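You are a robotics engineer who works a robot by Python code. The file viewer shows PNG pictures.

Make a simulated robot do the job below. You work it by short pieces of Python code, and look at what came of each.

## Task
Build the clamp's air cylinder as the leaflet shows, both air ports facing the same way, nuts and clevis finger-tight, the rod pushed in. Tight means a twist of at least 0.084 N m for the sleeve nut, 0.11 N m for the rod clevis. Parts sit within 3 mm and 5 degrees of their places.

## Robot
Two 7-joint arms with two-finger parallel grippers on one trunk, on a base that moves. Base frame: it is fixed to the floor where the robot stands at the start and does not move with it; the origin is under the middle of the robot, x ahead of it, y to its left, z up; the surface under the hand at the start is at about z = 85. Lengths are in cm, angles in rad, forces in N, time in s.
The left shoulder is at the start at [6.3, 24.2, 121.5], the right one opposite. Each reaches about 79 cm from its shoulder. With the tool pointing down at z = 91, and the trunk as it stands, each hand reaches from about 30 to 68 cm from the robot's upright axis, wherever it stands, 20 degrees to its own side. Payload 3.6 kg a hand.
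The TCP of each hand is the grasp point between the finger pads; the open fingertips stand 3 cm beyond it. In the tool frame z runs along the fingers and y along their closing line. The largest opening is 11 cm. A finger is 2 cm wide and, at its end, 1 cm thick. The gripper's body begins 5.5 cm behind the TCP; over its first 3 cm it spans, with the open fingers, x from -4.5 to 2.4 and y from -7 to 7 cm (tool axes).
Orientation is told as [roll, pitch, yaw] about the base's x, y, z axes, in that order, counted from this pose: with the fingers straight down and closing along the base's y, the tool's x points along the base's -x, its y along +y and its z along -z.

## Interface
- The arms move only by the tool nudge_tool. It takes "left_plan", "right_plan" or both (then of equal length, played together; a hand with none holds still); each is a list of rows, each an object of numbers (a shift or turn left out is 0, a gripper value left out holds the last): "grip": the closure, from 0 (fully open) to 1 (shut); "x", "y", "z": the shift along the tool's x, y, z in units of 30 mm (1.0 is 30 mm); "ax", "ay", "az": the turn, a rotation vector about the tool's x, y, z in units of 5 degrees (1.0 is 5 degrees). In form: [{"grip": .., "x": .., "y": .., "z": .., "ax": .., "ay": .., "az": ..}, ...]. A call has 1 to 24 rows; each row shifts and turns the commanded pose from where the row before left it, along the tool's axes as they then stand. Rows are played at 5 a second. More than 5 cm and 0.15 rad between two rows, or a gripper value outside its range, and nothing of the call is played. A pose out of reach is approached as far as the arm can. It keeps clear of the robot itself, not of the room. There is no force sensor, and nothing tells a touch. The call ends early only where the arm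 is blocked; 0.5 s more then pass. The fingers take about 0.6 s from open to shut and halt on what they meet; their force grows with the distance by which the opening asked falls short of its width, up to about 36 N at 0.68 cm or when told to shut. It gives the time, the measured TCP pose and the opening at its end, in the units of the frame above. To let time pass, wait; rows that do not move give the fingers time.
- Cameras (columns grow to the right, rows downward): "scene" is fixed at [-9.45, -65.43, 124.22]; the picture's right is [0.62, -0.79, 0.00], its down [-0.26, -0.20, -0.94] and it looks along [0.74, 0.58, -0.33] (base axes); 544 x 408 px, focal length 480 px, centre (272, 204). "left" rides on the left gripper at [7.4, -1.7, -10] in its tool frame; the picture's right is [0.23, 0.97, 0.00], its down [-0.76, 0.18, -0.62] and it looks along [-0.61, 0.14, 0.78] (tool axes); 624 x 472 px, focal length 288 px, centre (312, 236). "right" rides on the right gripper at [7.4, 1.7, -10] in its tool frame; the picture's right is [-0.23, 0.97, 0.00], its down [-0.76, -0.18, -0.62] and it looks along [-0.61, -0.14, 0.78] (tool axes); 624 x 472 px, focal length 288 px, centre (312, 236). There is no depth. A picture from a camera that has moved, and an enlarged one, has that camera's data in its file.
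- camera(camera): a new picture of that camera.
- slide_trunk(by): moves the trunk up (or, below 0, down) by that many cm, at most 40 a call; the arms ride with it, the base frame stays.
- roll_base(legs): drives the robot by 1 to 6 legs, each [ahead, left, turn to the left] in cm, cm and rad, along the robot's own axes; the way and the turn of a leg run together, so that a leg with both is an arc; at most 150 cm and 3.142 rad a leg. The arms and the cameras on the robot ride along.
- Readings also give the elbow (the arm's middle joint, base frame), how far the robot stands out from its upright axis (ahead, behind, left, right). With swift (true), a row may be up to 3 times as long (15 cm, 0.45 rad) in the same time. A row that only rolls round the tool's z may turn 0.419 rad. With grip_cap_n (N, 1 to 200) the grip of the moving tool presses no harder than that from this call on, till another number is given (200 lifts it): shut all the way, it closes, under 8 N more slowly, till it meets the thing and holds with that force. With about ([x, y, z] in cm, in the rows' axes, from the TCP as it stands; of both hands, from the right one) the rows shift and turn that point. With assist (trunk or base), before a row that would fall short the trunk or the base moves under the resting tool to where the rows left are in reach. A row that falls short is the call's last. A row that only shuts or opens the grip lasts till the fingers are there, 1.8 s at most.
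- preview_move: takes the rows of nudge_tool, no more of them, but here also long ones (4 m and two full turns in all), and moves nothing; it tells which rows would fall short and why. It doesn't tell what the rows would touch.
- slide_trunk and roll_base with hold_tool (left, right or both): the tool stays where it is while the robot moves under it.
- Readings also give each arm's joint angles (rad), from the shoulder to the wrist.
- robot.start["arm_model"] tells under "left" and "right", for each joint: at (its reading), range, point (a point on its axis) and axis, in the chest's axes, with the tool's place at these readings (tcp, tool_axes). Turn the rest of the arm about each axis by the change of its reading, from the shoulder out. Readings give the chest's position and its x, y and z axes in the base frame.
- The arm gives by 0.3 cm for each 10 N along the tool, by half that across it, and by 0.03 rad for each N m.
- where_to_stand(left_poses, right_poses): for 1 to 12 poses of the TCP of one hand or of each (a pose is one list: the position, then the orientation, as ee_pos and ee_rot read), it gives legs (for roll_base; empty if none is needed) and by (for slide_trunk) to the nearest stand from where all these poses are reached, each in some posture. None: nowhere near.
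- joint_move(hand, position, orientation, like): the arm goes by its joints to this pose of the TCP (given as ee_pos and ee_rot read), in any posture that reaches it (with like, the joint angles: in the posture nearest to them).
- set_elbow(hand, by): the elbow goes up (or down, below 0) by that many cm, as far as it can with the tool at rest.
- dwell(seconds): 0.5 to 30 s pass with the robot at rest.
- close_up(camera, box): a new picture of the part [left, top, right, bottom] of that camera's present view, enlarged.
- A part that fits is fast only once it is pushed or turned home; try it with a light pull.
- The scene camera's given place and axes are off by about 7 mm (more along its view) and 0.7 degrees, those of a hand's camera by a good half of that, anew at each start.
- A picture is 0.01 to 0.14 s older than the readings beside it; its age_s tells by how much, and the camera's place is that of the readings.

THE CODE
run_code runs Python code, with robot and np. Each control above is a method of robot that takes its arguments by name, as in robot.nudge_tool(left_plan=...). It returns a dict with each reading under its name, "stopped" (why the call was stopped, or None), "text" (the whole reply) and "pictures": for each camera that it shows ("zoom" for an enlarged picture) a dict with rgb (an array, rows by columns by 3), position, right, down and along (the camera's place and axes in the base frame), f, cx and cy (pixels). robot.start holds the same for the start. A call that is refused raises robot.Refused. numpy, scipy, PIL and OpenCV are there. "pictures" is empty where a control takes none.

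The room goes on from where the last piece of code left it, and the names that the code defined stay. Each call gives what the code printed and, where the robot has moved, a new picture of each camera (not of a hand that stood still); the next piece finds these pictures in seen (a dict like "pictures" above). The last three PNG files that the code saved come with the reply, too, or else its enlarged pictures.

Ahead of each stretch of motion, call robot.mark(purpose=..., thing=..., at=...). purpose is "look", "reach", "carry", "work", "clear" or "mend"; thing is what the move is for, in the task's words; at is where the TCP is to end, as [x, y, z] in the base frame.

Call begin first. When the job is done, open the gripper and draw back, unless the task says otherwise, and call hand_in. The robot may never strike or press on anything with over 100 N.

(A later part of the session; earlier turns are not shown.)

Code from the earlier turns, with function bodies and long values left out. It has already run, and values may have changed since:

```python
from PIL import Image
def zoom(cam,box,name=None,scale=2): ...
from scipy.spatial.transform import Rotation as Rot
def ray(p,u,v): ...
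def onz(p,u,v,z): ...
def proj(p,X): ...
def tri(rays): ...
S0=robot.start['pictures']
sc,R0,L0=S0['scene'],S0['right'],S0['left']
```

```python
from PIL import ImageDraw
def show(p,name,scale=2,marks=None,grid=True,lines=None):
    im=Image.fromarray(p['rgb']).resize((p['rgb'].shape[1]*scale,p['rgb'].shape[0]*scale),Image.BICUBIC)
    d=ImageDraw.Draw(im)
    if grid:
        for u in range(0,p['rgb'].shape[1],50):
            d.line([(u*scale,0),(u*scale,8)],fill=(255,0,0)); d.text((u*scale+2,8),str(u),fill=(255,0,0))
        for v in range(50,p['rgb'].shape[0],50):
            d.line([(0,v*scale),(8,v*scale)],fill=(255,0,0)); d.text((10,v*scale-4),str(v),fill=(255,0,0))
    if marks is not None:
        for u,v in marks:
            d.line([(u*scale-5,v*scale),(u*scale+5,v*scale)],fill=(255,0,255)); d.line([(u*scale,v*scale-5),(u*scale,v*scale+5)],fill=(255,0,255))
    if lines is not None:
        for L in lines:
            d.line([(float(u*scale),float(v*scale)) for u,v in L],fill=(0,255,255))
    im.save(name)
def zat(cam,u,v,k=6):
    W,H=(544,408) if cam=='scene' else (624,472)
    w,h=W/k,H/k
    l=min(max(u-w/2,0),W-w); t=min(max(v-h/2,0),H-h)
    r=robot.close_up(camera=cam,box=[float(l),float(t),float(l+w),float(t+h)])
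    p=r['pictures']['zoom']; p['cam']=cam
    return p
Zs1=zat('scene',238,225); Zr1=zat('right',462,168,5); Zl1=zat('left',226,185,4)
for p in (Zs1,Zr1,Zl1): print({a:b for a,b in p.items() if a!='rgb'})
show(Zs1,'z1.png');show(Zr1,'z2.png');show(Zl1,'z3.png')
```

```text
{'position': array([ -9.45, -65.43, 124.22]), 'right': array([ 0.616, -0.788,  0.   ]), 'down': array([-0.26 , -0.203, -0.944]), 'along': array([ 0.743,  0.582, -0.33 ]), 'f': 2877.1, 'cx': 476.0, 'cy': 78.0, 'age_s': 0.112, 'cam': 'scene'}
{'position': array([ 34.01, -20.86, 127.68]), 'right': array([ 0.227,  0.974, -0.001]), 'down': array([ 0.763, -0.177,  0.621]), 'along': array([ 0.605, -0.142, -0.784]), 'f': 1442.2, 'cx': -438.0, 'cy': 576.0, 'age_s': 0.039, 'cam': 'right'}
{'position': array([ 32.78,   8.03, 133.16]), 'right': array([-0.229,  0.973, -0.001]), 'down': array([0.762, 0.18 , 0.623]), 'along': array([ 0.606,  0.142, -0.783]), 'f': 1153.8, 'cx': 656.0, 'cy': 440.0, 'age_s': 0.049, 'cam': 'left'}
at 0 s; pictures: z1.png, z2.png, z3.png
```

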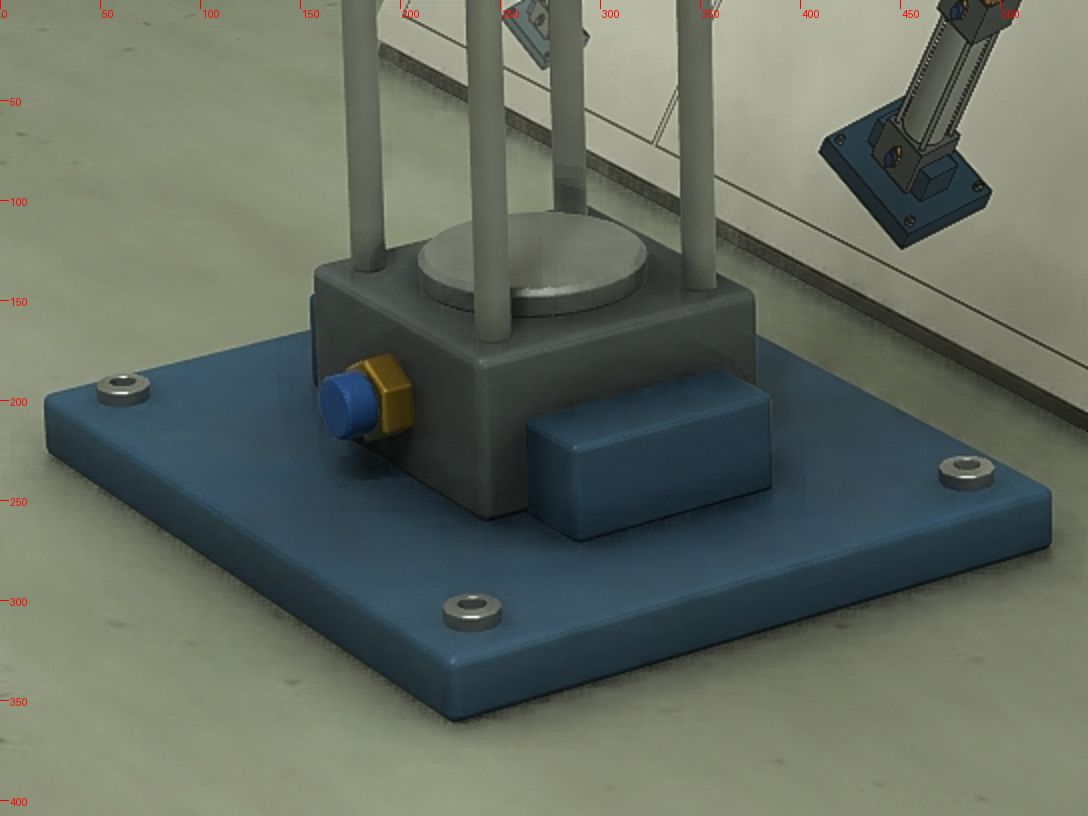

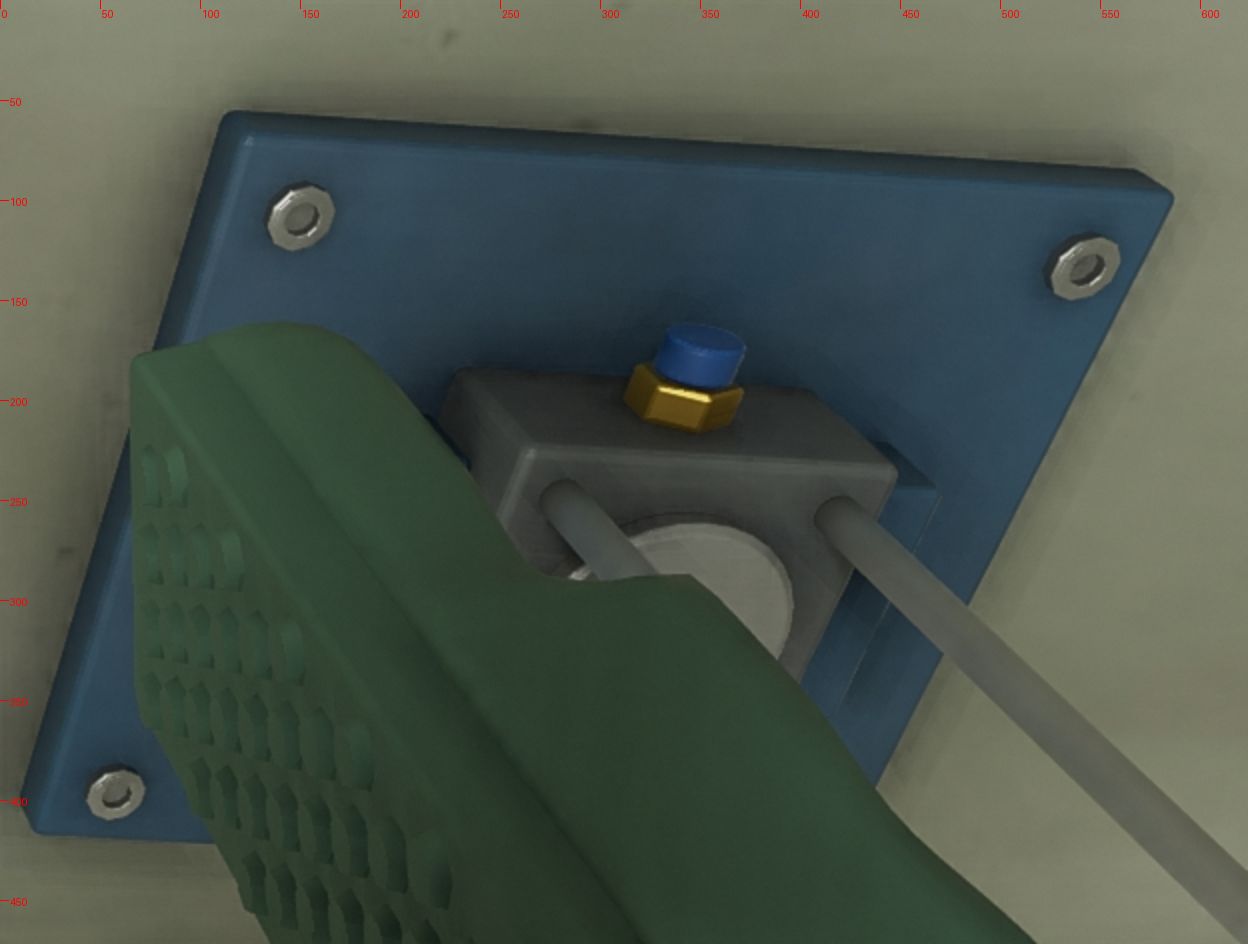

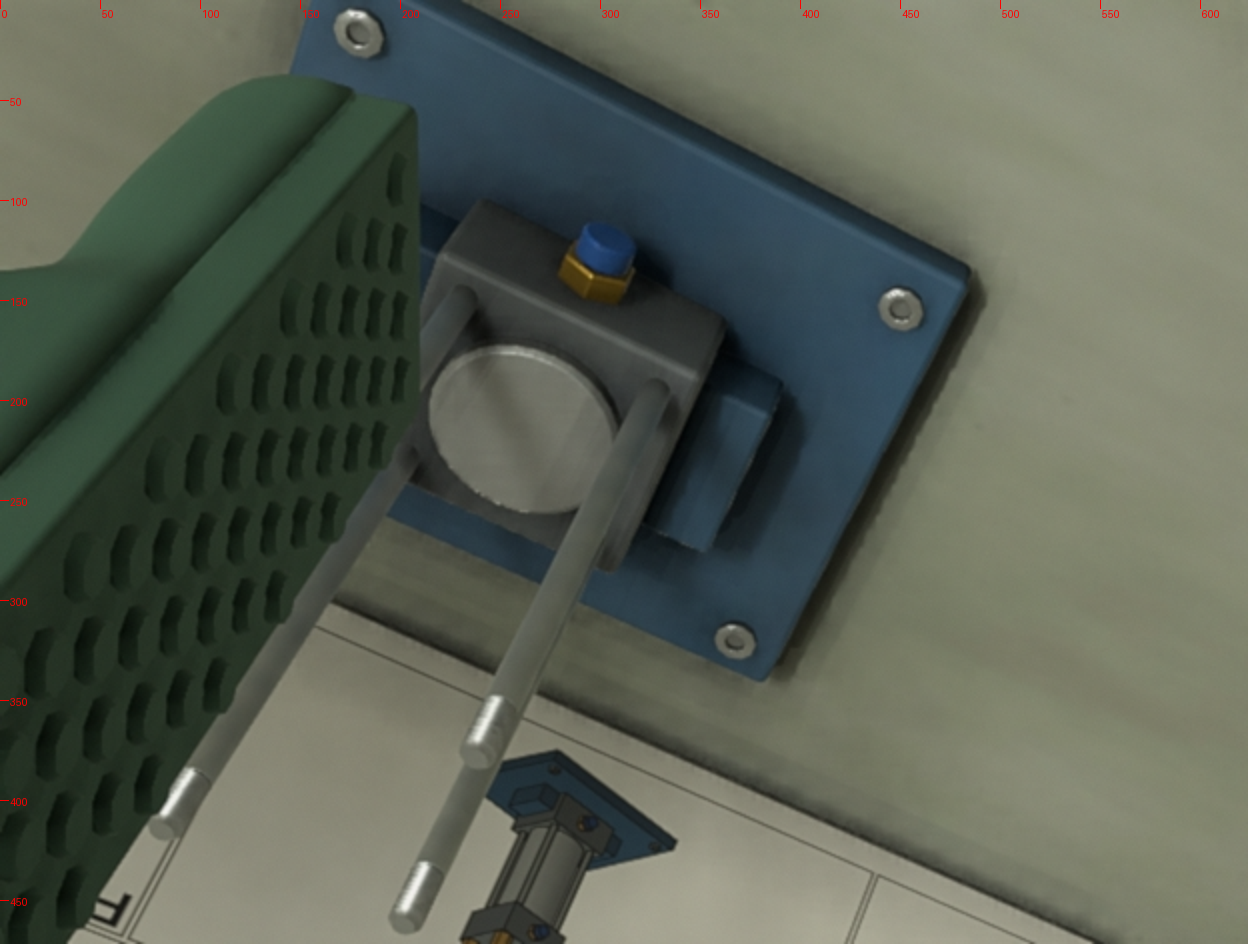

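```python
OBS=[]  # (cam, viewkey, pose dict, xn, yn, name, sigma_rad)
def addobs(p,name,u,v,s=2,sig=1.0):
    # u,v in displayed (scaled) pixels
    u=u/s; v=v/s
    key=(p['cam'],)+tuple(np.round(p['position'],2))+tuple(np.round(p['along'],4))
    OBS.append(dict(cam=p['cam'],key=key,pos=np.array(p['position'],float),R=np.array([p['right'],p['down'],p['along']],float).T,x=(u-p['cx'])/p['f'],y=(v-p['cy'])/p['f'],name=name,sig=sig/p['f']))
for n,uv in dict(sFL=(123,381),sFR=(472,603),sBR=(966,464),spig=(533,254)).items(): addobs(Zs1,n,*uv)
for n,uv in dict(sFR=(301,217),sFL=(1086,268),sBR=(117,794)).items(): addobs(Zr1,n,*uv)
for n,uv in dict(sFR=(358,34),sFL=(901,310),sBL=(735,641),spig=(524,430)).items(): addobs(Zl1,n,*uv)
Zs2=zat('scene',236,170); Zr2=zat('right',520,215,6)
show(Zs2,'z1.png');show(Zr2,'z2.png')
def crop_panel(items,name,half=90,scale=2):
    # items: list of (cam,u,v); returns the zooms, shows central crops side by side
    ims=[];out=[]
    for cam,u,v in items:
        p=zat(cam,u,v); base=robot.start['pictures'][cam]
        uu=p['cx']+(u-base['cx'])*p['f']/base['f']; vv=p['cy']+(v-base['cy'])*p['f']/base['f']
        l=int(np.clip(uu-half,0,p['rgb'].shape[1]-2*half)); t=int(np.clip(vv-half,0,p['rgb'].shape[0]-2*half))
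        q=dict(p); q['rgb']=p['rgb'][t:t+2*half,l:l+2*half]; q['cx']=p['cx']-l; q['cy']=p['cy']-t
        out.append(q)
    n=len(out); cols=min(n,3); rows=(n+cols-1)//cols; w=2*half*scale
    M=Image.new('RGB',(cols*w,rows*w))
    res=[]
    for i,q in enumerate(out):
        M.paste(Image.fromarray(q['rgb']).resize((w,w),Image.BICUBIC),((i%cols)*w,(i//cols)*w))
        g=dict(q); g['cx']=q['cx']+(i%cols)*2*half; g['cy']=q['cy']+(i//cols)*2*half; g['crop']=q; res.append(g)
    M.save(name); return res
P1=crop_panel([('scene',231.5,277),('right',366,87),('left',133.5,48.5),('scene',344.5,281.5),('right',275.5,180),('left',34,98)],'z3.png',half=100)
```

```text
at 0 s; pictures: z1.png, z2.png, z3.png
```

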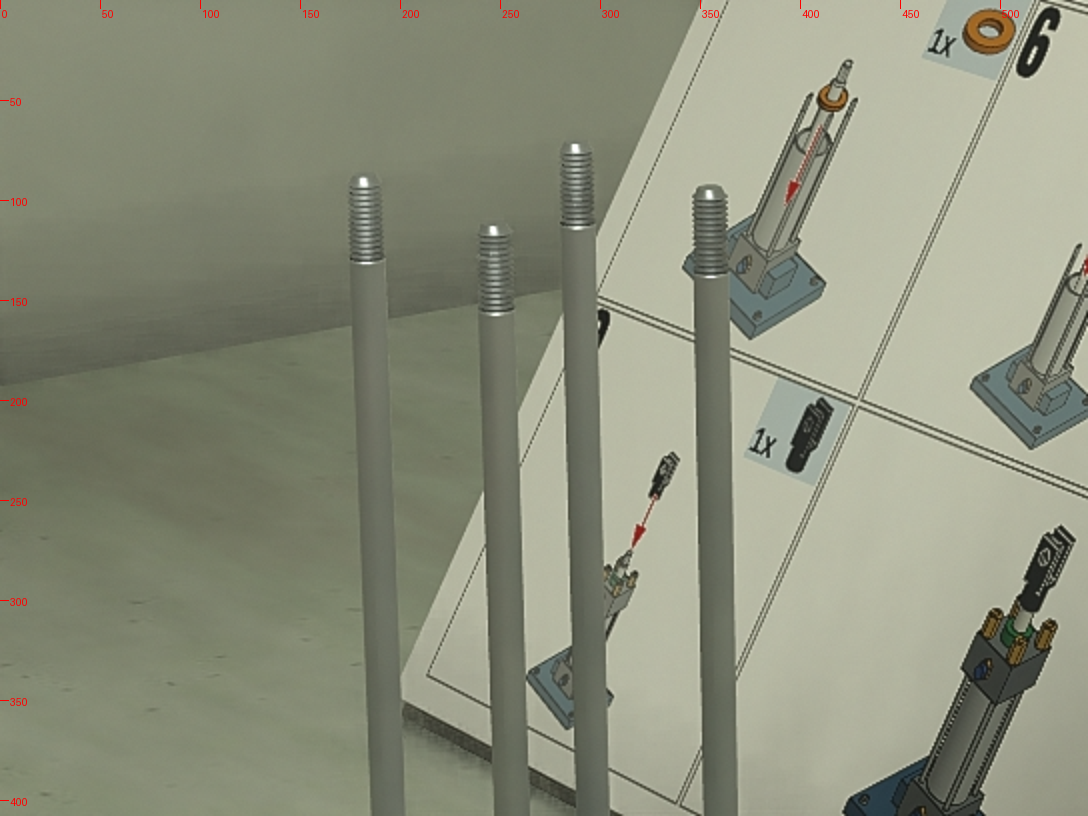

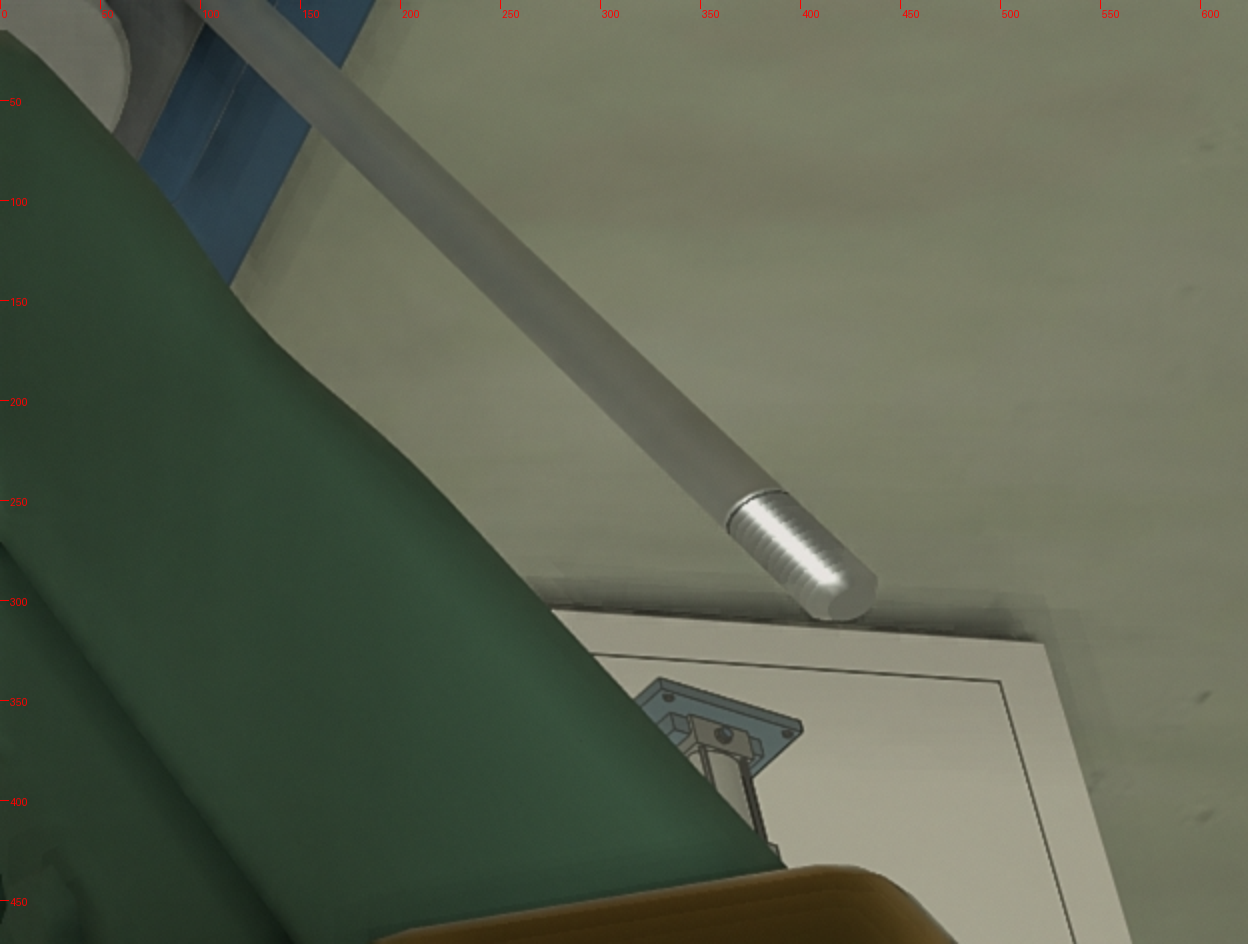

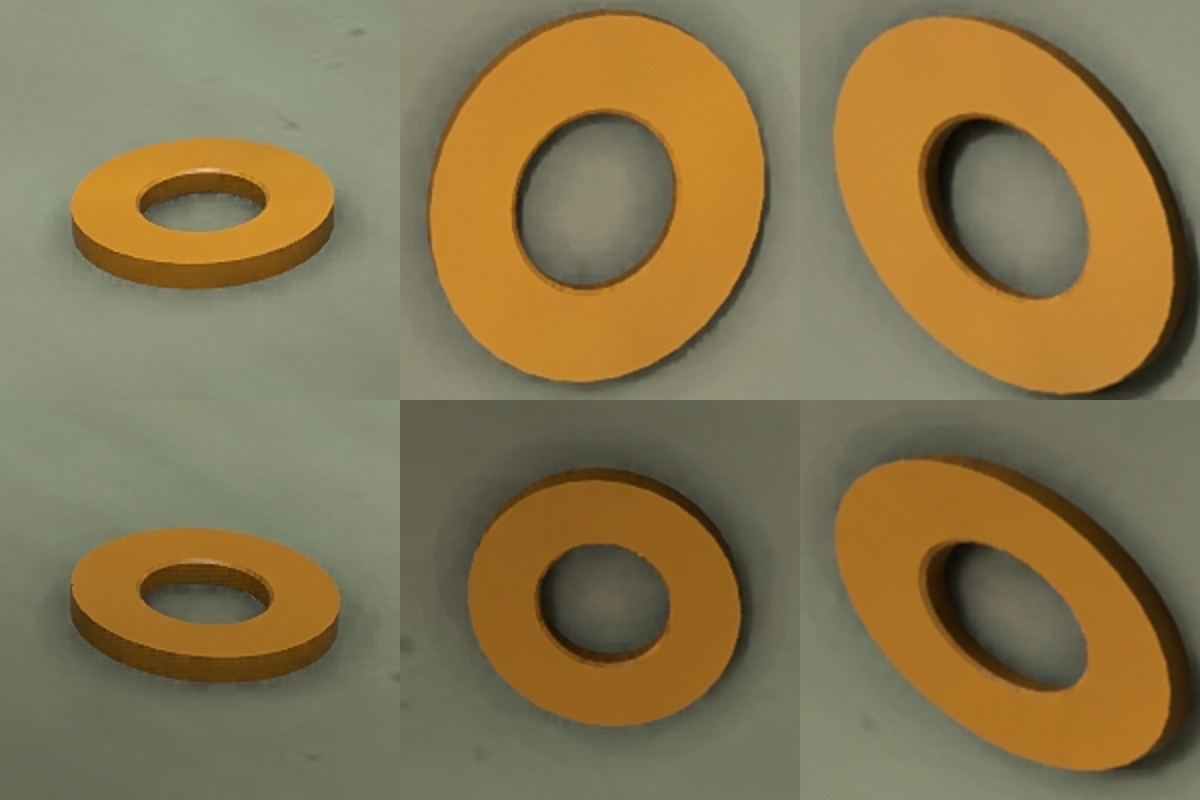

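```python
for q,n,uv in zip(P1,['W1']*3+['W2']*3,[(203,200),(597,201),(1004,206),(206,591),(604,604),(1003,615)]): addobs(q,n,*uv)
for n,uv in dict(tFL=(365,176),tFR=(495,227),tBL=(576,145),tBR=(709,188),lfL=(428,676),lfM=(680,803)).items(): addobs(Zs2,n,*uv)
for n,uv in dict(tFL=(852,596),lfL=(1000,682)).items(): addobs(Zr2,n,*uv)
for n,uv in dict(tFL=(479,752),tBL=(405,920),tBR=(163,826),lfM=(876,875)).items(): addobs(Zl1,n,*uv)
P2=crop_panel([('scene',166.5,240),('right',521,73),('left',269,106),('scene',266,314),('right',266,63),('left',300,256)],'z1.png',half=100)
P3=crop_panel([('scene',333,246),('right',331,218),('left',97,165),('scene',151,171),('left',418,270),('right',575,72)],'z2.png',half=100)
P4=crop_panel([('scene',148,230),('left',314,124),('scene',128,215),('left',377,162),('scene',60,193),('left',518,190)],'z3.png',half=100)
```

```text
at 0 s; pictures: z1.png, z2.png, z3.png
```

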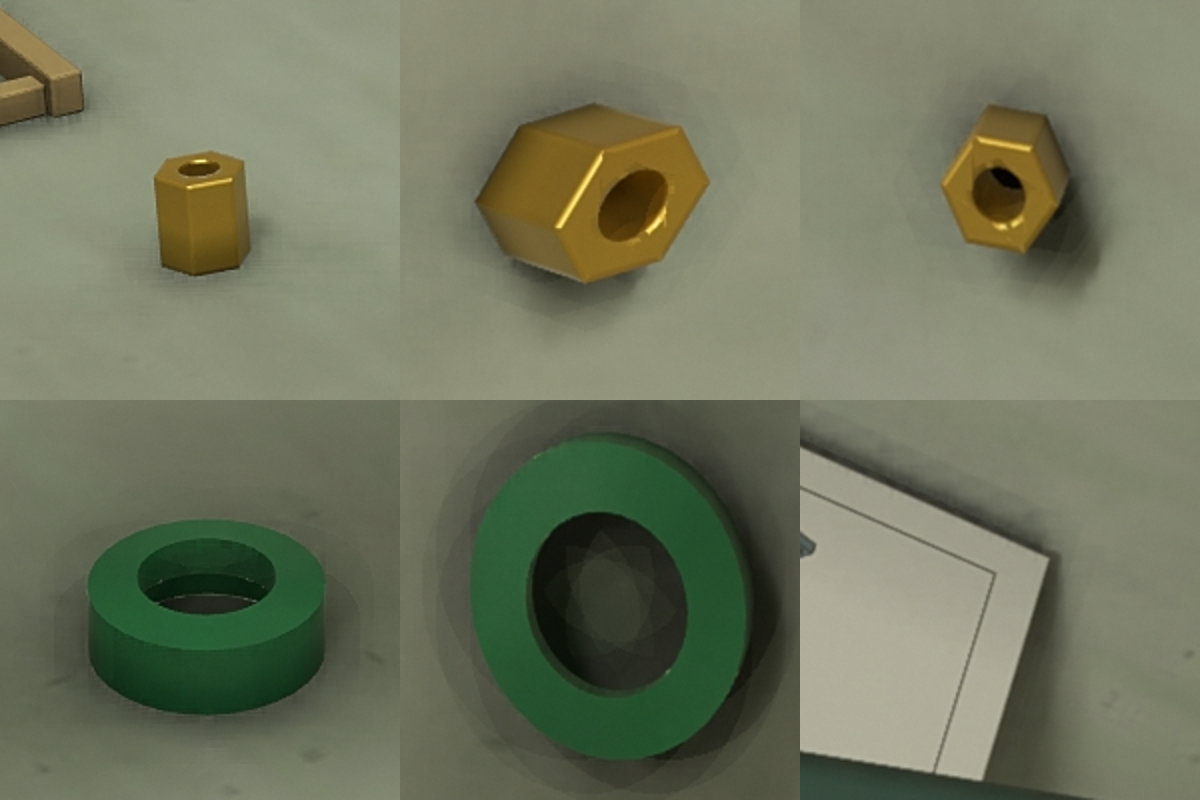

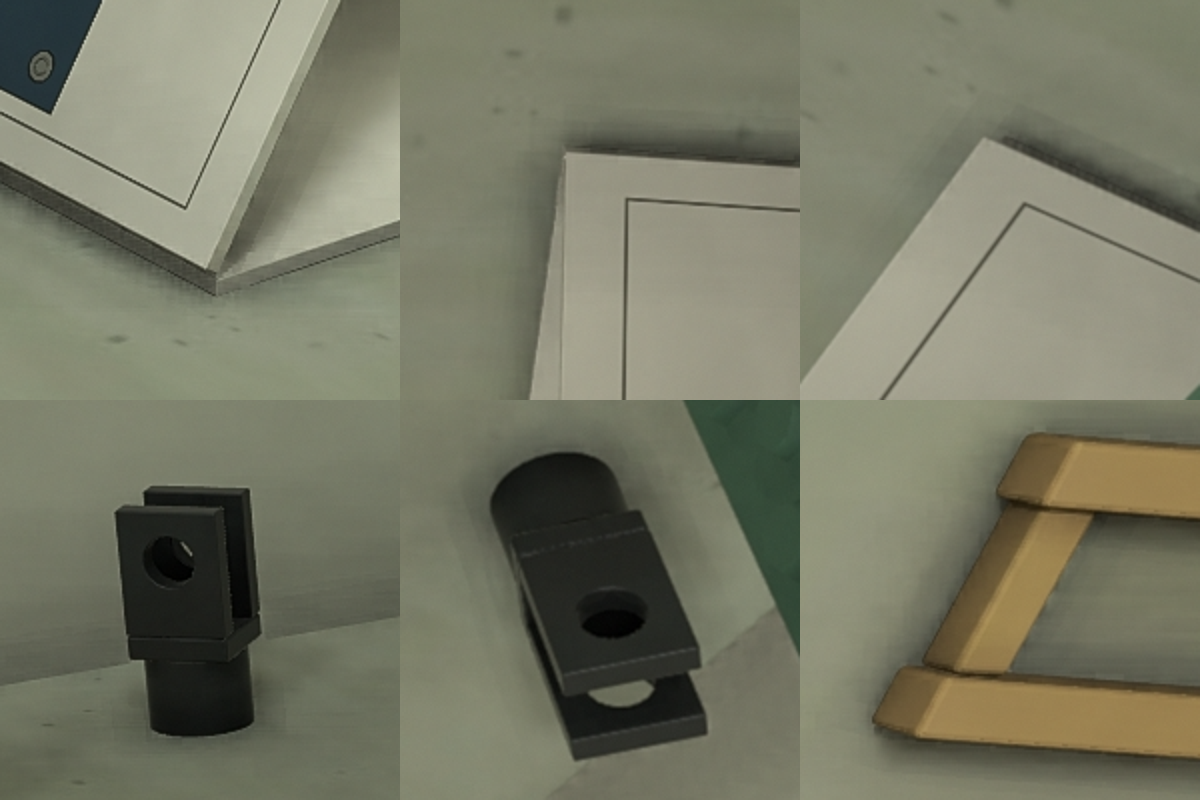

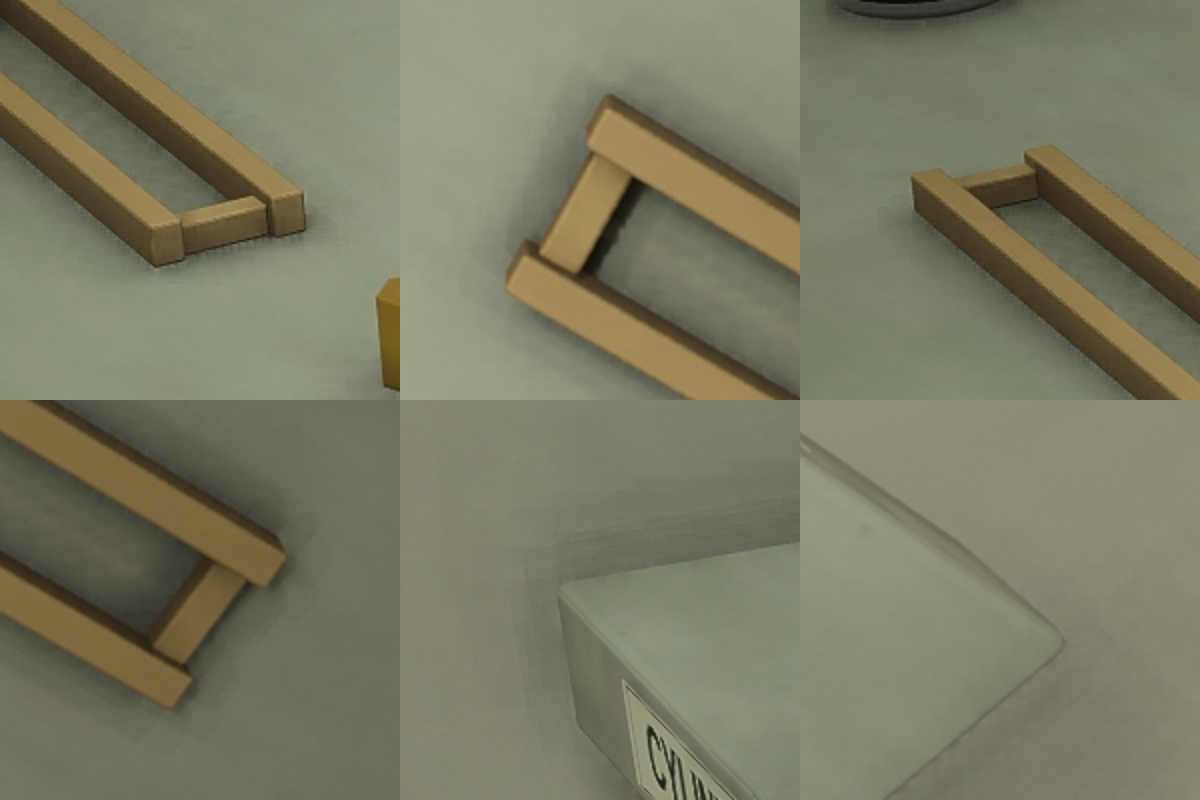

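```python
for q,n,uv in zip(P2,['N1']*3+['G']*2+['lfL'],[(199,169),(633,205),(999,194),(207,579),(607,604),(995,575)]): addobs(q,n,*uv)
for q,n,uv in zip(P3[:5],['lfR']*3+['clH']*2,[(186,207),(627,199),(1024,204),(169,561),(612,612)]): addobs(q,n,*uv)
addobs(P3[5],'wF',1075,443,sig=2); addobs(P3[5],'wB',918,737,sig=2)
addobs(P4[0],'wF',152,228,sig=2); addobs(P4[0],'wB',303,194,sig=2)
addobs(P4[1],'wF',609,108,sig=2); addobs(P4[1],'wB',507,287,sig=2)
addobs(P4[2],'wF2',912,177,sig=2); addobs(P4[2],'wB2',1051,146,sig=2)
addobs(P4[3],'wF2',286,558,sig=2); addobs(P4[3],'wB2',173,709,sig=2)
from scipy.optimize import least_squares
CAL={c:np.zeros(7) for c in ('scene','left','right')}
LM={}
EXTRA=[]  # functions of LM dict -> residual list (normalised)
def solveBA(verbose=True,viewsig=(0.05,0.0012)):
    names=sorted({o['name'] for o in OBS}); 
    cnt={n:len({o['key'] for o in OBS if o['name']==n}) for n in names}
    names=[n for n in names if cnt[n]>=2 or n in FIXN]
    obs=[o for o in OBS if o['name'] in names]
    views=sorted({o['key'] for o in obs if o['cam']!='scene'})
    cams=['scene','left','right']
    X0=[]
    for n in names:
        if n in LM: X0.append(LM[n]); continue
        rs=[(o['pos'],(lambda d:d/np.linalg.norm(d))(o['R']@np.array([o['x'],o['y'],1]))) for o in obs if o['name']==n]
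        X0.append(tri(rs)[0] if cnt[n]>=2 else rs[0][0]+rs[0][1]*(86-rs[0][0][2])/rs[0][1][2])
    x0=np.concatenate([np.concatenate([CAL[c] for c in cams]),np.zeros(6*len(views)),np.ravel(X0)])
    ci=np.array([cams.index(o['cam']) for o in obs]); vi=np.array([views.index(o['key']) if o['cam']!='scene' else -1 for o in obs]); ni=np.array([names.index(o['name']) for o in obs])
    P=np.array([o['pos'] for o in obs]); RR=np.array([o['R'] for o in obs]); xy=np.array([[o['x'],o['y']] for o in obs]); sg=np.array([o['sig'] for o in obs])
    pri=np.array([[.4,.4,.8,.007,.007,.007,.004],[.25,.25,.35,.0045,.0045,.0045,.003],[.25,.25,.35,.0045,.0045,.0045,.003]])
    def res(x,full=False):
        C=x[:21].reshape(3,7); V=np.vstack([x[21:21+6*len(views)].reshape(-1,6),np.zeros((1,6))]); X=x[21+6*len(views):].reshape(-1,3)
        d=np.einsum('nji,nj->ni',RR,X[ni]-P)-C[ci,:3]-V[vi,:3]
        d=Rot.from_rotvec(-(C[ci,3:6]+V[vi,3:])).apply(d)
        e=(d[:,:2]/d[:,2:]*(1+C[ci,6:7])-xy)
        if full: return e*d[:,2:], e/sg[:,None]
        L=dict(zip(names,X)); ex=[]
        for f in EXTRA: ex+=list(f(L))
        return np.concatenate([(e/sg[:,None]).ravel(),(C/pri).ravel(),(V[:-1]/np.array([viewsig[0]]*3+[viewsig[1]]*3)).ravel(),ex])
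    s=least_squares(res,x0,x_scale='jac',loss='soft_l1',f_scale=2.0)
    x=s.x
    for i,c in enumerate(cams): CAL[c]=x[7*i:7*i+7]
    X=x[21+6*len(views):].reshape(-1,3)
    cov=np.linalg.pinv(s.jac.T@s.jac); sd=np.sqrt(np.diag(cov))
    global VIEWC
    VIEWC={k:x[21+6*i:27+6*i] for i,k in enumerate(views)}
    for n,v in zip(names,X): LM[n]=v
    e,en=res(x,True)
    if verbose:
        for i,c in enumerate(cams): print(c,np.round(CAL[c][:3],3),np.round(CAL[c][3:]*1000,1),'sd',np.round(sd[7*i:7*i+3],2),np.round(sd[7*i+3:7*i+7]*1000,1))
        print('rms cm',np.sqrt((e**2).mean()),'norm',np.sqrt((en**2).mean()))
        for o,a,b in zip(obs,e,en):
            if np.abs(b).max()>2.5: print(' out',o['cam'],o['name'],a,b)
        if verbose>1 or verbose is True:
            for i,n in enumerate(names): print(n,X[i],sd[21+6*len(views)+3*i:][:3].round(2))
FIXN={'tFR'}
def ex_fixture(L):
    r=[]
    s=[L[n] for n in ('sFL','sFR','sBR','sBL')]; t=[L[n] for n in ('tFL','tFR','tBR','tBL')]
    for q in (s,t):
        zm=np.mean([a[2] for a in q]); r+=[(a[2]-zm)/0.01 for a in q]
        c=np.mean(q,0)
        for i in range(4):
            a=q[i]-c; b=q[(i+1)%4]-c
            r+=list((np.array([-a[1],a[0]])-b[:2])/0.01)
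    r+=list((np.mean(s,0)-np.mean(t,0))[:2]/0.01)+list((np.mean(s,0)-L['spig'])[:2]/0.01)
    r+=[(L['W1'][2]-L['W2'][2])/0.01,(L['lfL'][2]-L['lfR'][2])/0.01,(L['lfM'][2]-L['lfR'][2])/0.01]
    r+=[(L[n][2]-L['wF'][2])/0.02 for n in ('wB','wF2','wB2')]
    return r
LM['tFR']=np.array([56,-4,103.])
EXTRA[:]=[ex_fixture]
solveBA()
def cal(p,cam=None):
    cam=cam or p['cam']; C=CAL[cam].copy(); 
    key=(cam,)+tuple(np.round(p['position'],2))+tuple(np.round(p['along'],4))
    if key in VIEWC: C[:6]+=VIEWC[key]
    R=np.array([p['right'],p['down'],p['along']],float).T
    q=dict(p); q['position']=np.array(p['position'])+R@C[:3]; R2=R@Rot.from_rotvec(C[3:6]).as_matrix()
    q['right'],q['down'],q['along']=R2.T; q['f']=p['f']*(1+C[6]); q['cam']=cam
    return q
show(zat('scene',80,210),'z1.png')
```

```text
Traceback (most recent call last):
  File "code10", line 69, in <module>
    solveBA()
    ~~~~~~~^^
  File "code10", line 37, in solveBA
    s=least_squares(res,x0,x_scale='jac',loss='soft_l1',f_scale=2.0)
  File "code10", line 35, in res
    for f in EXTRA: ex+=list(f(L))
                             ~^^^
  File "code10", line 56, in ex_fixture
    s=[L[n] for n in ('sFL','sFR','sBR','sBL')]; t=[L[n] for n in ('tFL','tFR','tBR','tBL')]
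       ~^^^
KeyError: 'sBL'
at 0 s; pictures: none, as the robot has not moved
```

```python
FIXN={'tFR','sBL'}
solveBA()
def cal(p,cam=None):
    cam=cam or p['cam']; C=CAL[cam].copy(); 
    key=(cam,)+tuple(np.round(p['position'],2))+tuple(np.round(p['along'],4))
    if key in VIEWC: C[:6]+=VIEWC[key]
    R=np.array([p['right'],p['down'],p['along']],float).T
    q=dict(p); q['position']=np.array(p['position'])+R@C[:3]; R2=R@Rot.from_rotvec(C[3:6]).as_matrix()
    q['right'],q['down'],q['along']=R2.T; q['f']=p['f']*(1+C[6]); q['cam']=cam
    return q
show(zat('scene',80,210),'z1.png')
Zt=zat('scene',464,279); show(Zt,'z2.png')
Zp=zat('scene',125,168); show(Zp,'z3.png')
```

```text
scene [-0.213  0.273 -0.242] [-6.5  4.7  4.8 -1.1] sd [0.27 0.29 0.57] [1.6 2.8 1.6 3.7]
left [-0.204  0.248  0.161] [ 4.6  1.9 -2.5 -0.6] sd [0.24 0.21 0.26] [2.4 2.4 2.5 2.7]
right [ 0.063 -0.145 -0.262] [ 3.7  2.  -3.  -4.1] sd [0.2  0.19 0.25] [2.2 2.6 2.6 3.1]
rms cm 0.17985019264883867 norm 5.063087069277508
 out scene sFL [-0.056  0.363] [-1.583 10.334]
 out scene sFR [-0.508 -0.025] [-15.714  -0.767]
 out scene sBR [ 0.06  -0.246] [ 1.738 -7.143]
 out right sFR [ 0.608 -0.227] [20.793 -7.776]
 out right sFL [-0.446 -0.436] [-15.136 -14.811]
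 out right sBR [0.492 0.494] [14.54  14.594]
 out left sFR [ 0.641 -0.016] [15.866 -0.396]
 out left sFL [-0.434 -0.685] [-10.038 -15.861]
 out left sBL [-0.622  0.066] [-12.893   1.365]
G [ 37.607 -27.623  85.555] [0.24 0.23 0.4 ]
N1 [45.93   4.099 86.163] [0.27 0.24 0.41]
W1 [ 43.272 -15.574  84.981] [0.25 0.2  0.41]
W2 [ 53.836 -31.536  84.98 ] [0.3  0.26 0.41]
clH [71.075 40.716 88.851] [0.48 0.53 0.42]
lfL [74.994 15.003 85.728] [0.46 0.33 0.42]
lfM [72.004  5.394 85.729] [0.43 0.27 0.42]
lfR [ 62.808 -23.58   85.729] [0.35 0.24 0.42]
sBL [65.642  0.657 85.975] [0.37 0.25 0.41]
sBR [62.729 -9.623 85.965] [0.36 0.22 0.41]
sFL [55.364  3.572 85.992] [0.32 0.25 0.41]
sFR [52.454 -6.72  85.976] [0.29 0.22 0.41]
spig [59.044 -3.028 89.161] [0.33 0.22 0.39]
tBL [ 61.612  -1.619 102.013] [0.34 0.23 0.31]
tBR [ 60.44   -5.595 102.017] [0.33 0.22 0.31]
tFL [ 57.633  -0.445 102.016] [0.32 0.23 0.31]
tFR [ 56.463  -4.425 102.014] [0.31 0.22 0.31]
wB [48.724 10.594 85.287] [0.29 0.28 0.42]
wB2 [52.736 24.11  85.287] [0.33 0.37 0.42]
wF [46.079 11.37  85.287] [0.28 0.28 0.42]
wF2 [50.11  24.848 85.287] [0.31 0.38 0.42]
at 0 s; pictures: z1.png, z2.png, z3.png
```

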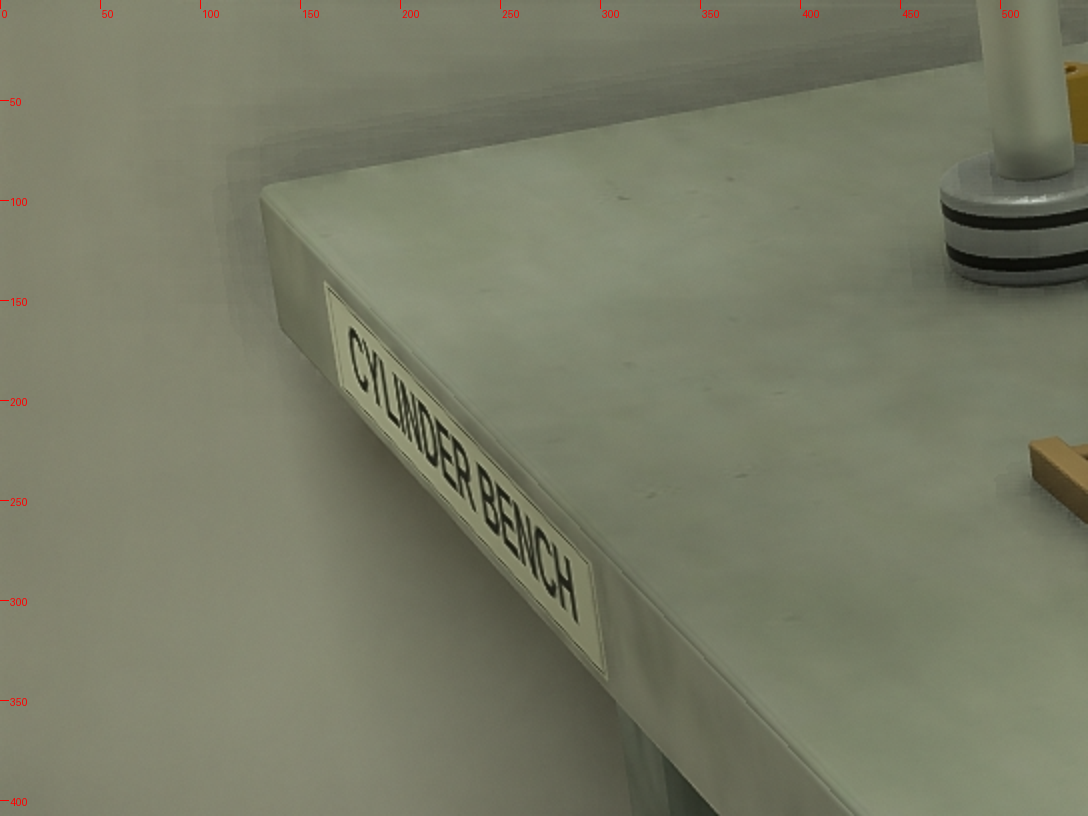

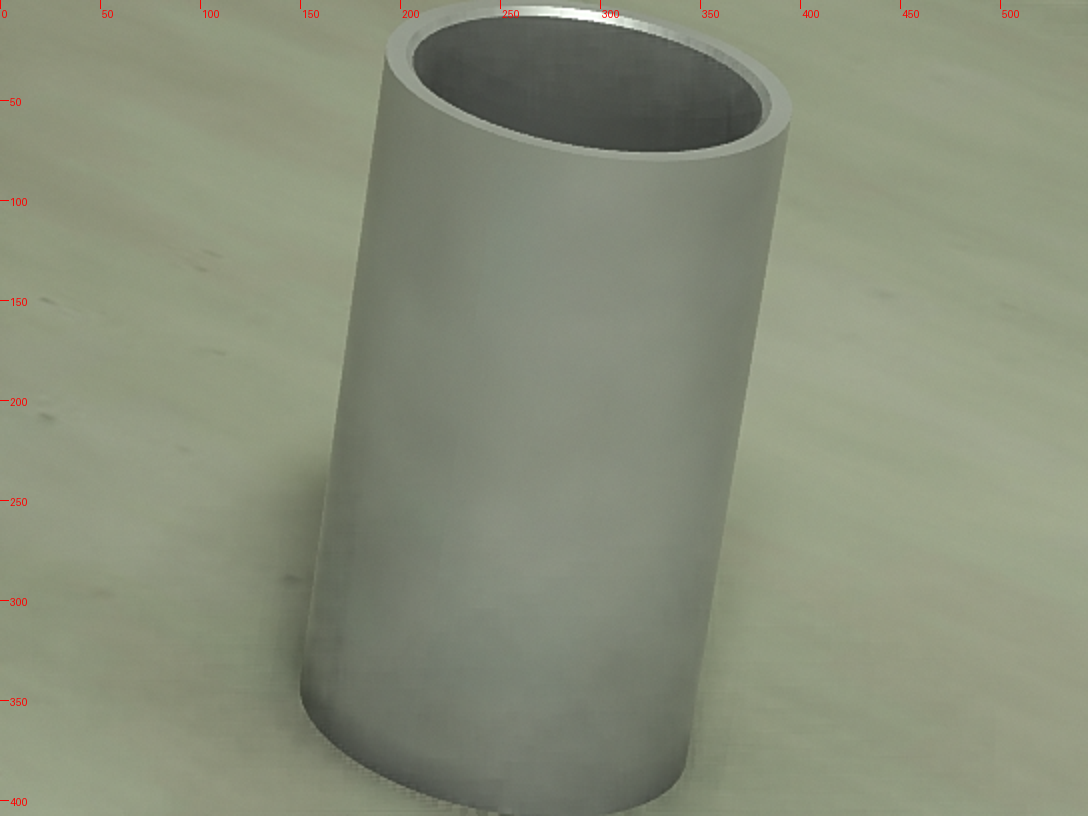

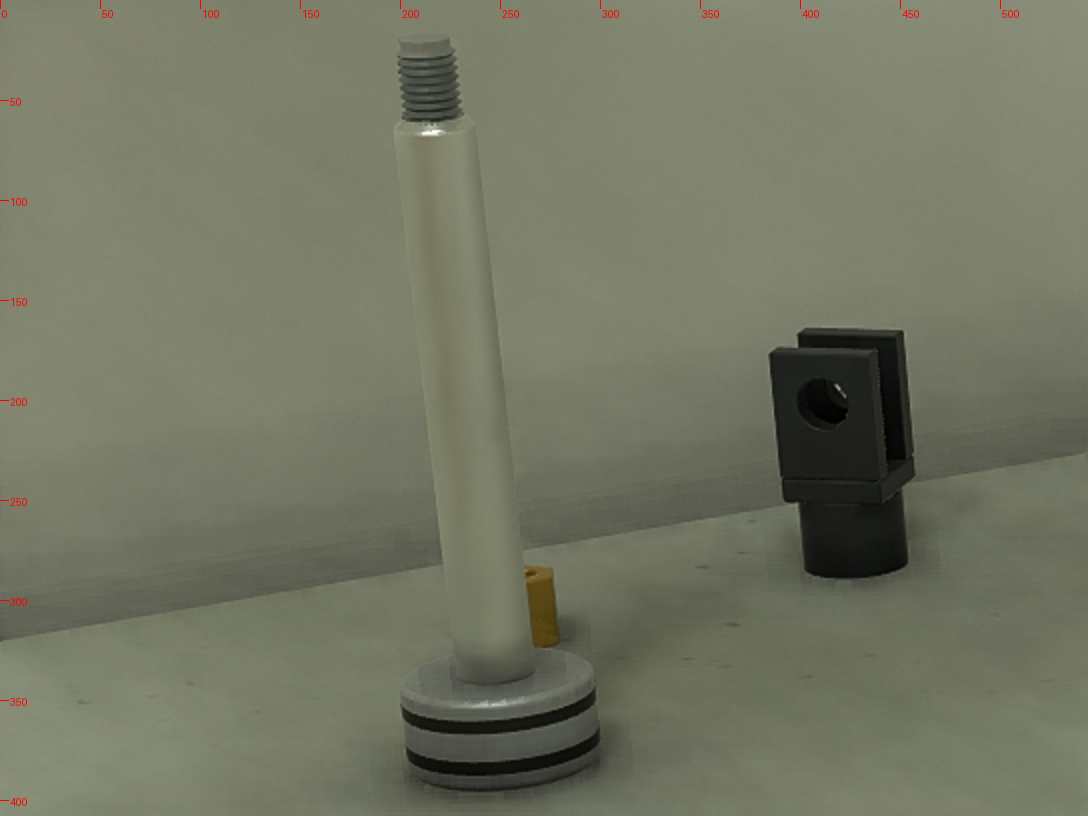

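```python
def ex_fixture(L):
    r=[]
    s=[L[n] for n in ('sFL','sFR','sBR','sBL')]; t=[L[n] for n in ('tFL','tFR','tBR','tBL')]
    for q in (s,t):
        zm=np.mean([a[2] for a in q]); r+=[(a[2]-zm)/0.01 for a in q]
    c=np.mean(t,0)
    for i in range(4):
        a=t[i]-c; b=t[(i+1)%4]-c
        r+=list((np.array([-a[1],a[0]])-b[:2])/0.01)
    r+=list((s[0]+s[2]-s[1]-s[3])[:2]/0.01)+[(np.linalg.norm(s[0]-s[2])-np.linalg.norm(s[1]-s[3]))/0.01]
    e1=(s[0]-s[1]); e1=e1/np.linalg.norm(e1)
    r+=[np.cross(e1,t[0]-t[1])[2]/0.01]
    r+=list((np.mean(s,0)-np.mean(t,0))[:2]/0.02)+list((np.mean(t,0)-L['spig'])[:2]/0.01)
    r+=[(L['W1'][2]-L['W2'][2])/0.01,(L['lfL'][2]-L['lfR'][2])/0.01,(L['lfM'][2]-L['lfR'][2])/0.01]
    r+=[(L[n][2]-L['wF'][2])/0.02 for n in ('wB','wF2','wB2')]
    return r
EXTRA[:]=[ex_fixture]
solveBA()
def circ(c,r,n=48):
    a=np.linspace(0,2*np.pi,n+1); return np.array(c)+np.stack([r*np.cos(a),r*np.sin(a),0*a],1)
def at_axis(p,u,v,xy,s=2):
    # point on the ray closest to the vertical line through xy
    o,d=ray(p,u/s,v/s); t=((np.array(xy[:2])-o[:2])@d[:2])/(d[:2]@d[:2]); return o+t*d
q=cal(P1[0]); w=LM['W1']
print('washer dia',np.linalg.norm(onz(q,71/2,208/2,w[2])-onz(q,335/2,193/2,w[2])),'hole',np.linalg.norm(onz(q,140/2,203/2,w[2])-onz(q,266/2,198/2,w[2])))
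e=onz(q,205/2,264/2,w[2]); print('bottom',at_axis(q,206,289,e))
q=cal(P2[3]); w=LM['G']
print('green dia',np.linalg.norm(onz(q,88/2,585/2,w[2])-onz(q,326/2,581/2,w[2])),'hole',np.linalg.norm(onz(q,138/2,579/2,w[2])-onz(q,276/2,578/2,w[2])))
e=onz(q,207/2,650/2,w[2]); print('bottom',at_axis(q,207,714,e))
q=cal(P2[0]); w=LM['N1']
e=onz(q,190/2,187/2,w[2]); print('nut bottom',at_axis(q,194,276,e))
q=cal(P2[2]); H=[onz(q,u/2,v/2,w[2])-w for u,v in [(974,141),(1033,148),(1058,202),(1025,253),(967,245),(941,186)]]
print([(round(np.hypot(*h[:2]),3),round(np.degrees(np.arctan2(h[1],h[0])),1)) for h in H])
q=cal(Zs1); w=LM['spig']
print('spig dia',np.linalg.norm(onz(q,419/2,266/2,w[2]-.1)-onz(q,648/2,258/2,w[2]-.1)))
print('cap top',at_axis(q,493,335,LM['tFR']),at_axis(q,368,265,LM['tFL']),at_axis(q,700,285,LM['tBR']))
q=cal(Zs2); print('thread start',at_axis(q,497,311,LM['tFR']),'dia',np.linalg.norm(at_axis(q,480,330,LM['tFR'])-at_axis(q,515,330,LM['tFR'])))
```

```text
scene [-0.217  0.355 -0.19 ] [-4.8  5.3  3.6 -0.8] sd [0.27 0.3  0.57] [1.5 2.8 1.5 3.6]
left [-0.204  0.264  0.158] [ 1.7  2.5 -2.5 -0. ] sd [0.24 0.21 0.26] [2.1 2.4 2.5 2.7]
right [ 0.061 -0.136 -0.302] [ 1.2  3.6 -1.7 -1.2] sd [0.2  0.19 0.25] [2.  2.5 2.5 2.5]
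rms cm 0.012225087724921679 norm 0.3265739351580931
G [ 37.782 -27.569  85.514] [0.23 0.23 0.41]
N1 [46.11   4.166 86.155] [0.27 0.24 0.41]
W1 [ 43.45  -15.519  84.963] [0.25 0.2  0.42]
W2 [ 54.028 -31.486  84.963] [0.3  0.26 0.42]
clH [71.329 40.881 88.864] [0.47 0.52 0.42]
lfL [75.258 15.104 85.749] [0.45 0.33 0.42]
lfM [72.23   5.476 85.75 ] [0.43 0.27 0.42]
lfR [ 63.    -23.529  85.749] [0.35 0.24 0.42]
sBL [65.565  1.329 86.074] [0.37 0.24 0.41]
sBR [ 62.176 -10.072  86.075] [0.34 0.21 0.41]
sFL [56.125  4.136 86.074] [0.32 0.25 0.41]
sFR [52.735 -7.266 86.073] [0.29 0.21 0.41]
spig [59.152 -2.971 89.21 ] [0.33 0.22 0.39]
tBL [ 61.722  -1.578 102.057] [0.34 0.23 0.31]
tBR [ 60.544  -5.54  102.061] [0.33 0.22 0.31]
tFL [ 57.759  -0.398 102.06 ] [0.32 0.23 0.31]
tFR [ 56.581  -4.363 102.056] [0.31 0.22 0.31]
wB [48.914 10.672 85.283] [0.29 0.28 0.42]
wB2 [52.927 24.203 85.282] [0.33 0.37 0.42]
wF [46.262 11.446 85.282] [0.28 0.28 0.42]
wF2 [50.294 24.938 85.281] [0.31 0.37 0.42]
washer dia 3.733716126589595 hole 1.7807763629457696
bottom [ 42.088 -16.801  84.571]
green dia 2.9019316794914483 hole 1.684653910883171
bottom [ 36.564 -28.516  84.623]
nut bottom [45.479  3.752 84.571]
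[(np.float64(0.677), np.float64(-143.3)), (np.float64(0.717), np.float64(152.3)), (np.float64(0.743), np.float64(95.5)), (np.float64(0.767), np.float64(33.2)), (np.float64(0.787), np.float64(-24.1)), (np.float64(0.745), np.float64(-83.3))]
spig dia 3.9341192690803783
cap top [56.574 -4.355 88.844] [57.751 -0.39  88.838] [60.549 -5.546 88.815]
thread start [ 56.583  -4.365 100.652] dia 0.5617742302884252
at 0 s; pictures: none, as the robot has not moved
```

```python
ZT=84.57
def fitcirc(p,pts,z,s=2):
    X=np.array([onz(p,u/s,v/s,z) for u,v in pts])[:,:2]
    A=np.c_[2*X,np.ones(len(X))]; b=(X**2).sum(1); k=np.linalg.lstsq(A,b,rcond=None)[0]
    r=np.sqrt(k[2]+k[0]**2+k[1]**2); return k[:2],r,np.abs(np.linalg.norm(X-k[:2],axis=1)-r).max()
q=cal(Zt)
print('tube bottom',fitcirc(q,[(300,692),(345,755),(430,795),(560,815),(640,803),(686,765)],ZT))
for z in (93,93.3,93.6,93.9): print(z,fitcirc(q,[(385,55),(430,110),(530,148),(660,162),(750,150),(793,108),(750,58),(650,18),(520,4),(430,14)],z))
q=cal(Zp)
print('piston bottom',fitcirc(q,[(406,762),(425,779),(480,789),(540,783),(585,765),(600,748)],ZT))
c=onz(q,503/2,755/2,ZT); print(c)
print('rod top',at_axis(q,424,39,c),'thr start',at_axis(q,426,52,c),'shoulder',at_axis(q,433,122,c),'piston top',at_axis(q,496,681,c))
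print('rod dia',np.linalg.norm(at_axis(q,396,150,c)-at_axis(q,477,143,c)),'thr',np.linalg.norm(at_axis(q,399,82,c)-at_axis(q,459,78,c)),np.linalg.norm(at_axis(q,399,42,c)-at_axis(q,450,38,c)),'pist',np.linalg.norm(at_axis(q,402,712,c)-at_axis(q,597,695,c)))
c=onz(q,855/2,560/2,ZT); print('clevis',c,at_axis(q,838,340,c),at_axis(q,849,488,c),np.linalg.norm(at_axis(q,801,535,c)-at_axis(q,905,527,c)))
Zf=zat('scene',255,75,4); show(Zf,'z1.png')
qq=cal(Zf); print(proj(qq,[[41.4,-22.5-5.5,117.62-3],[41.4,-22.5+5.5,117.62-3]])*2)
show(zat('scene',330,40,2),'z2.png')
```

```text
tube bottom (array([ 58.753, -48.901]), np.float64(2.339195054683076), np.float64(0.02884773979302846))
93 (array([ 60.008, -48.623]), np.float64(2.3730263173661283), np.float64(0.07086076762752569))
93.3 (array([ 59.331, -48.786]), np.float64(2.350022493270631), np.float64(0.07017385209585036))
93.6 (array([ 58.654, -48.949]), np.float64(2.3270186691750374), np.float64(0.06948693656379357))
93.9 (array([ 57.977, -49.112]), np.float64(2.3040148450803315), np.float64(0.06880002103318317))
piston bottom (array([58.588, 36.134]), np.float64(1.9691680180728324), np.float64(0.11770894241218688))
[58.715 36.345 84.57 ]
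rod top [ 58.742  36.326 100.048] thr start [58.751 36.321 99.778] shoulder [58.736 36.33  98.321] piston top [58.737 36.33  86.23 ]
rod dia 1.600399523065975 thr 1.1780268942017398 1.0004180385951598 pist 3.983378402110111
clevis [72.624 41.914 84.57 ] [72.674 41.876 89.943] [72.632 41.908 86.345] 2.399621088146815
[[783.014 681.301]
 [291.521 626.887]]
at 0 s; pictures: z1.png, z2.png
```

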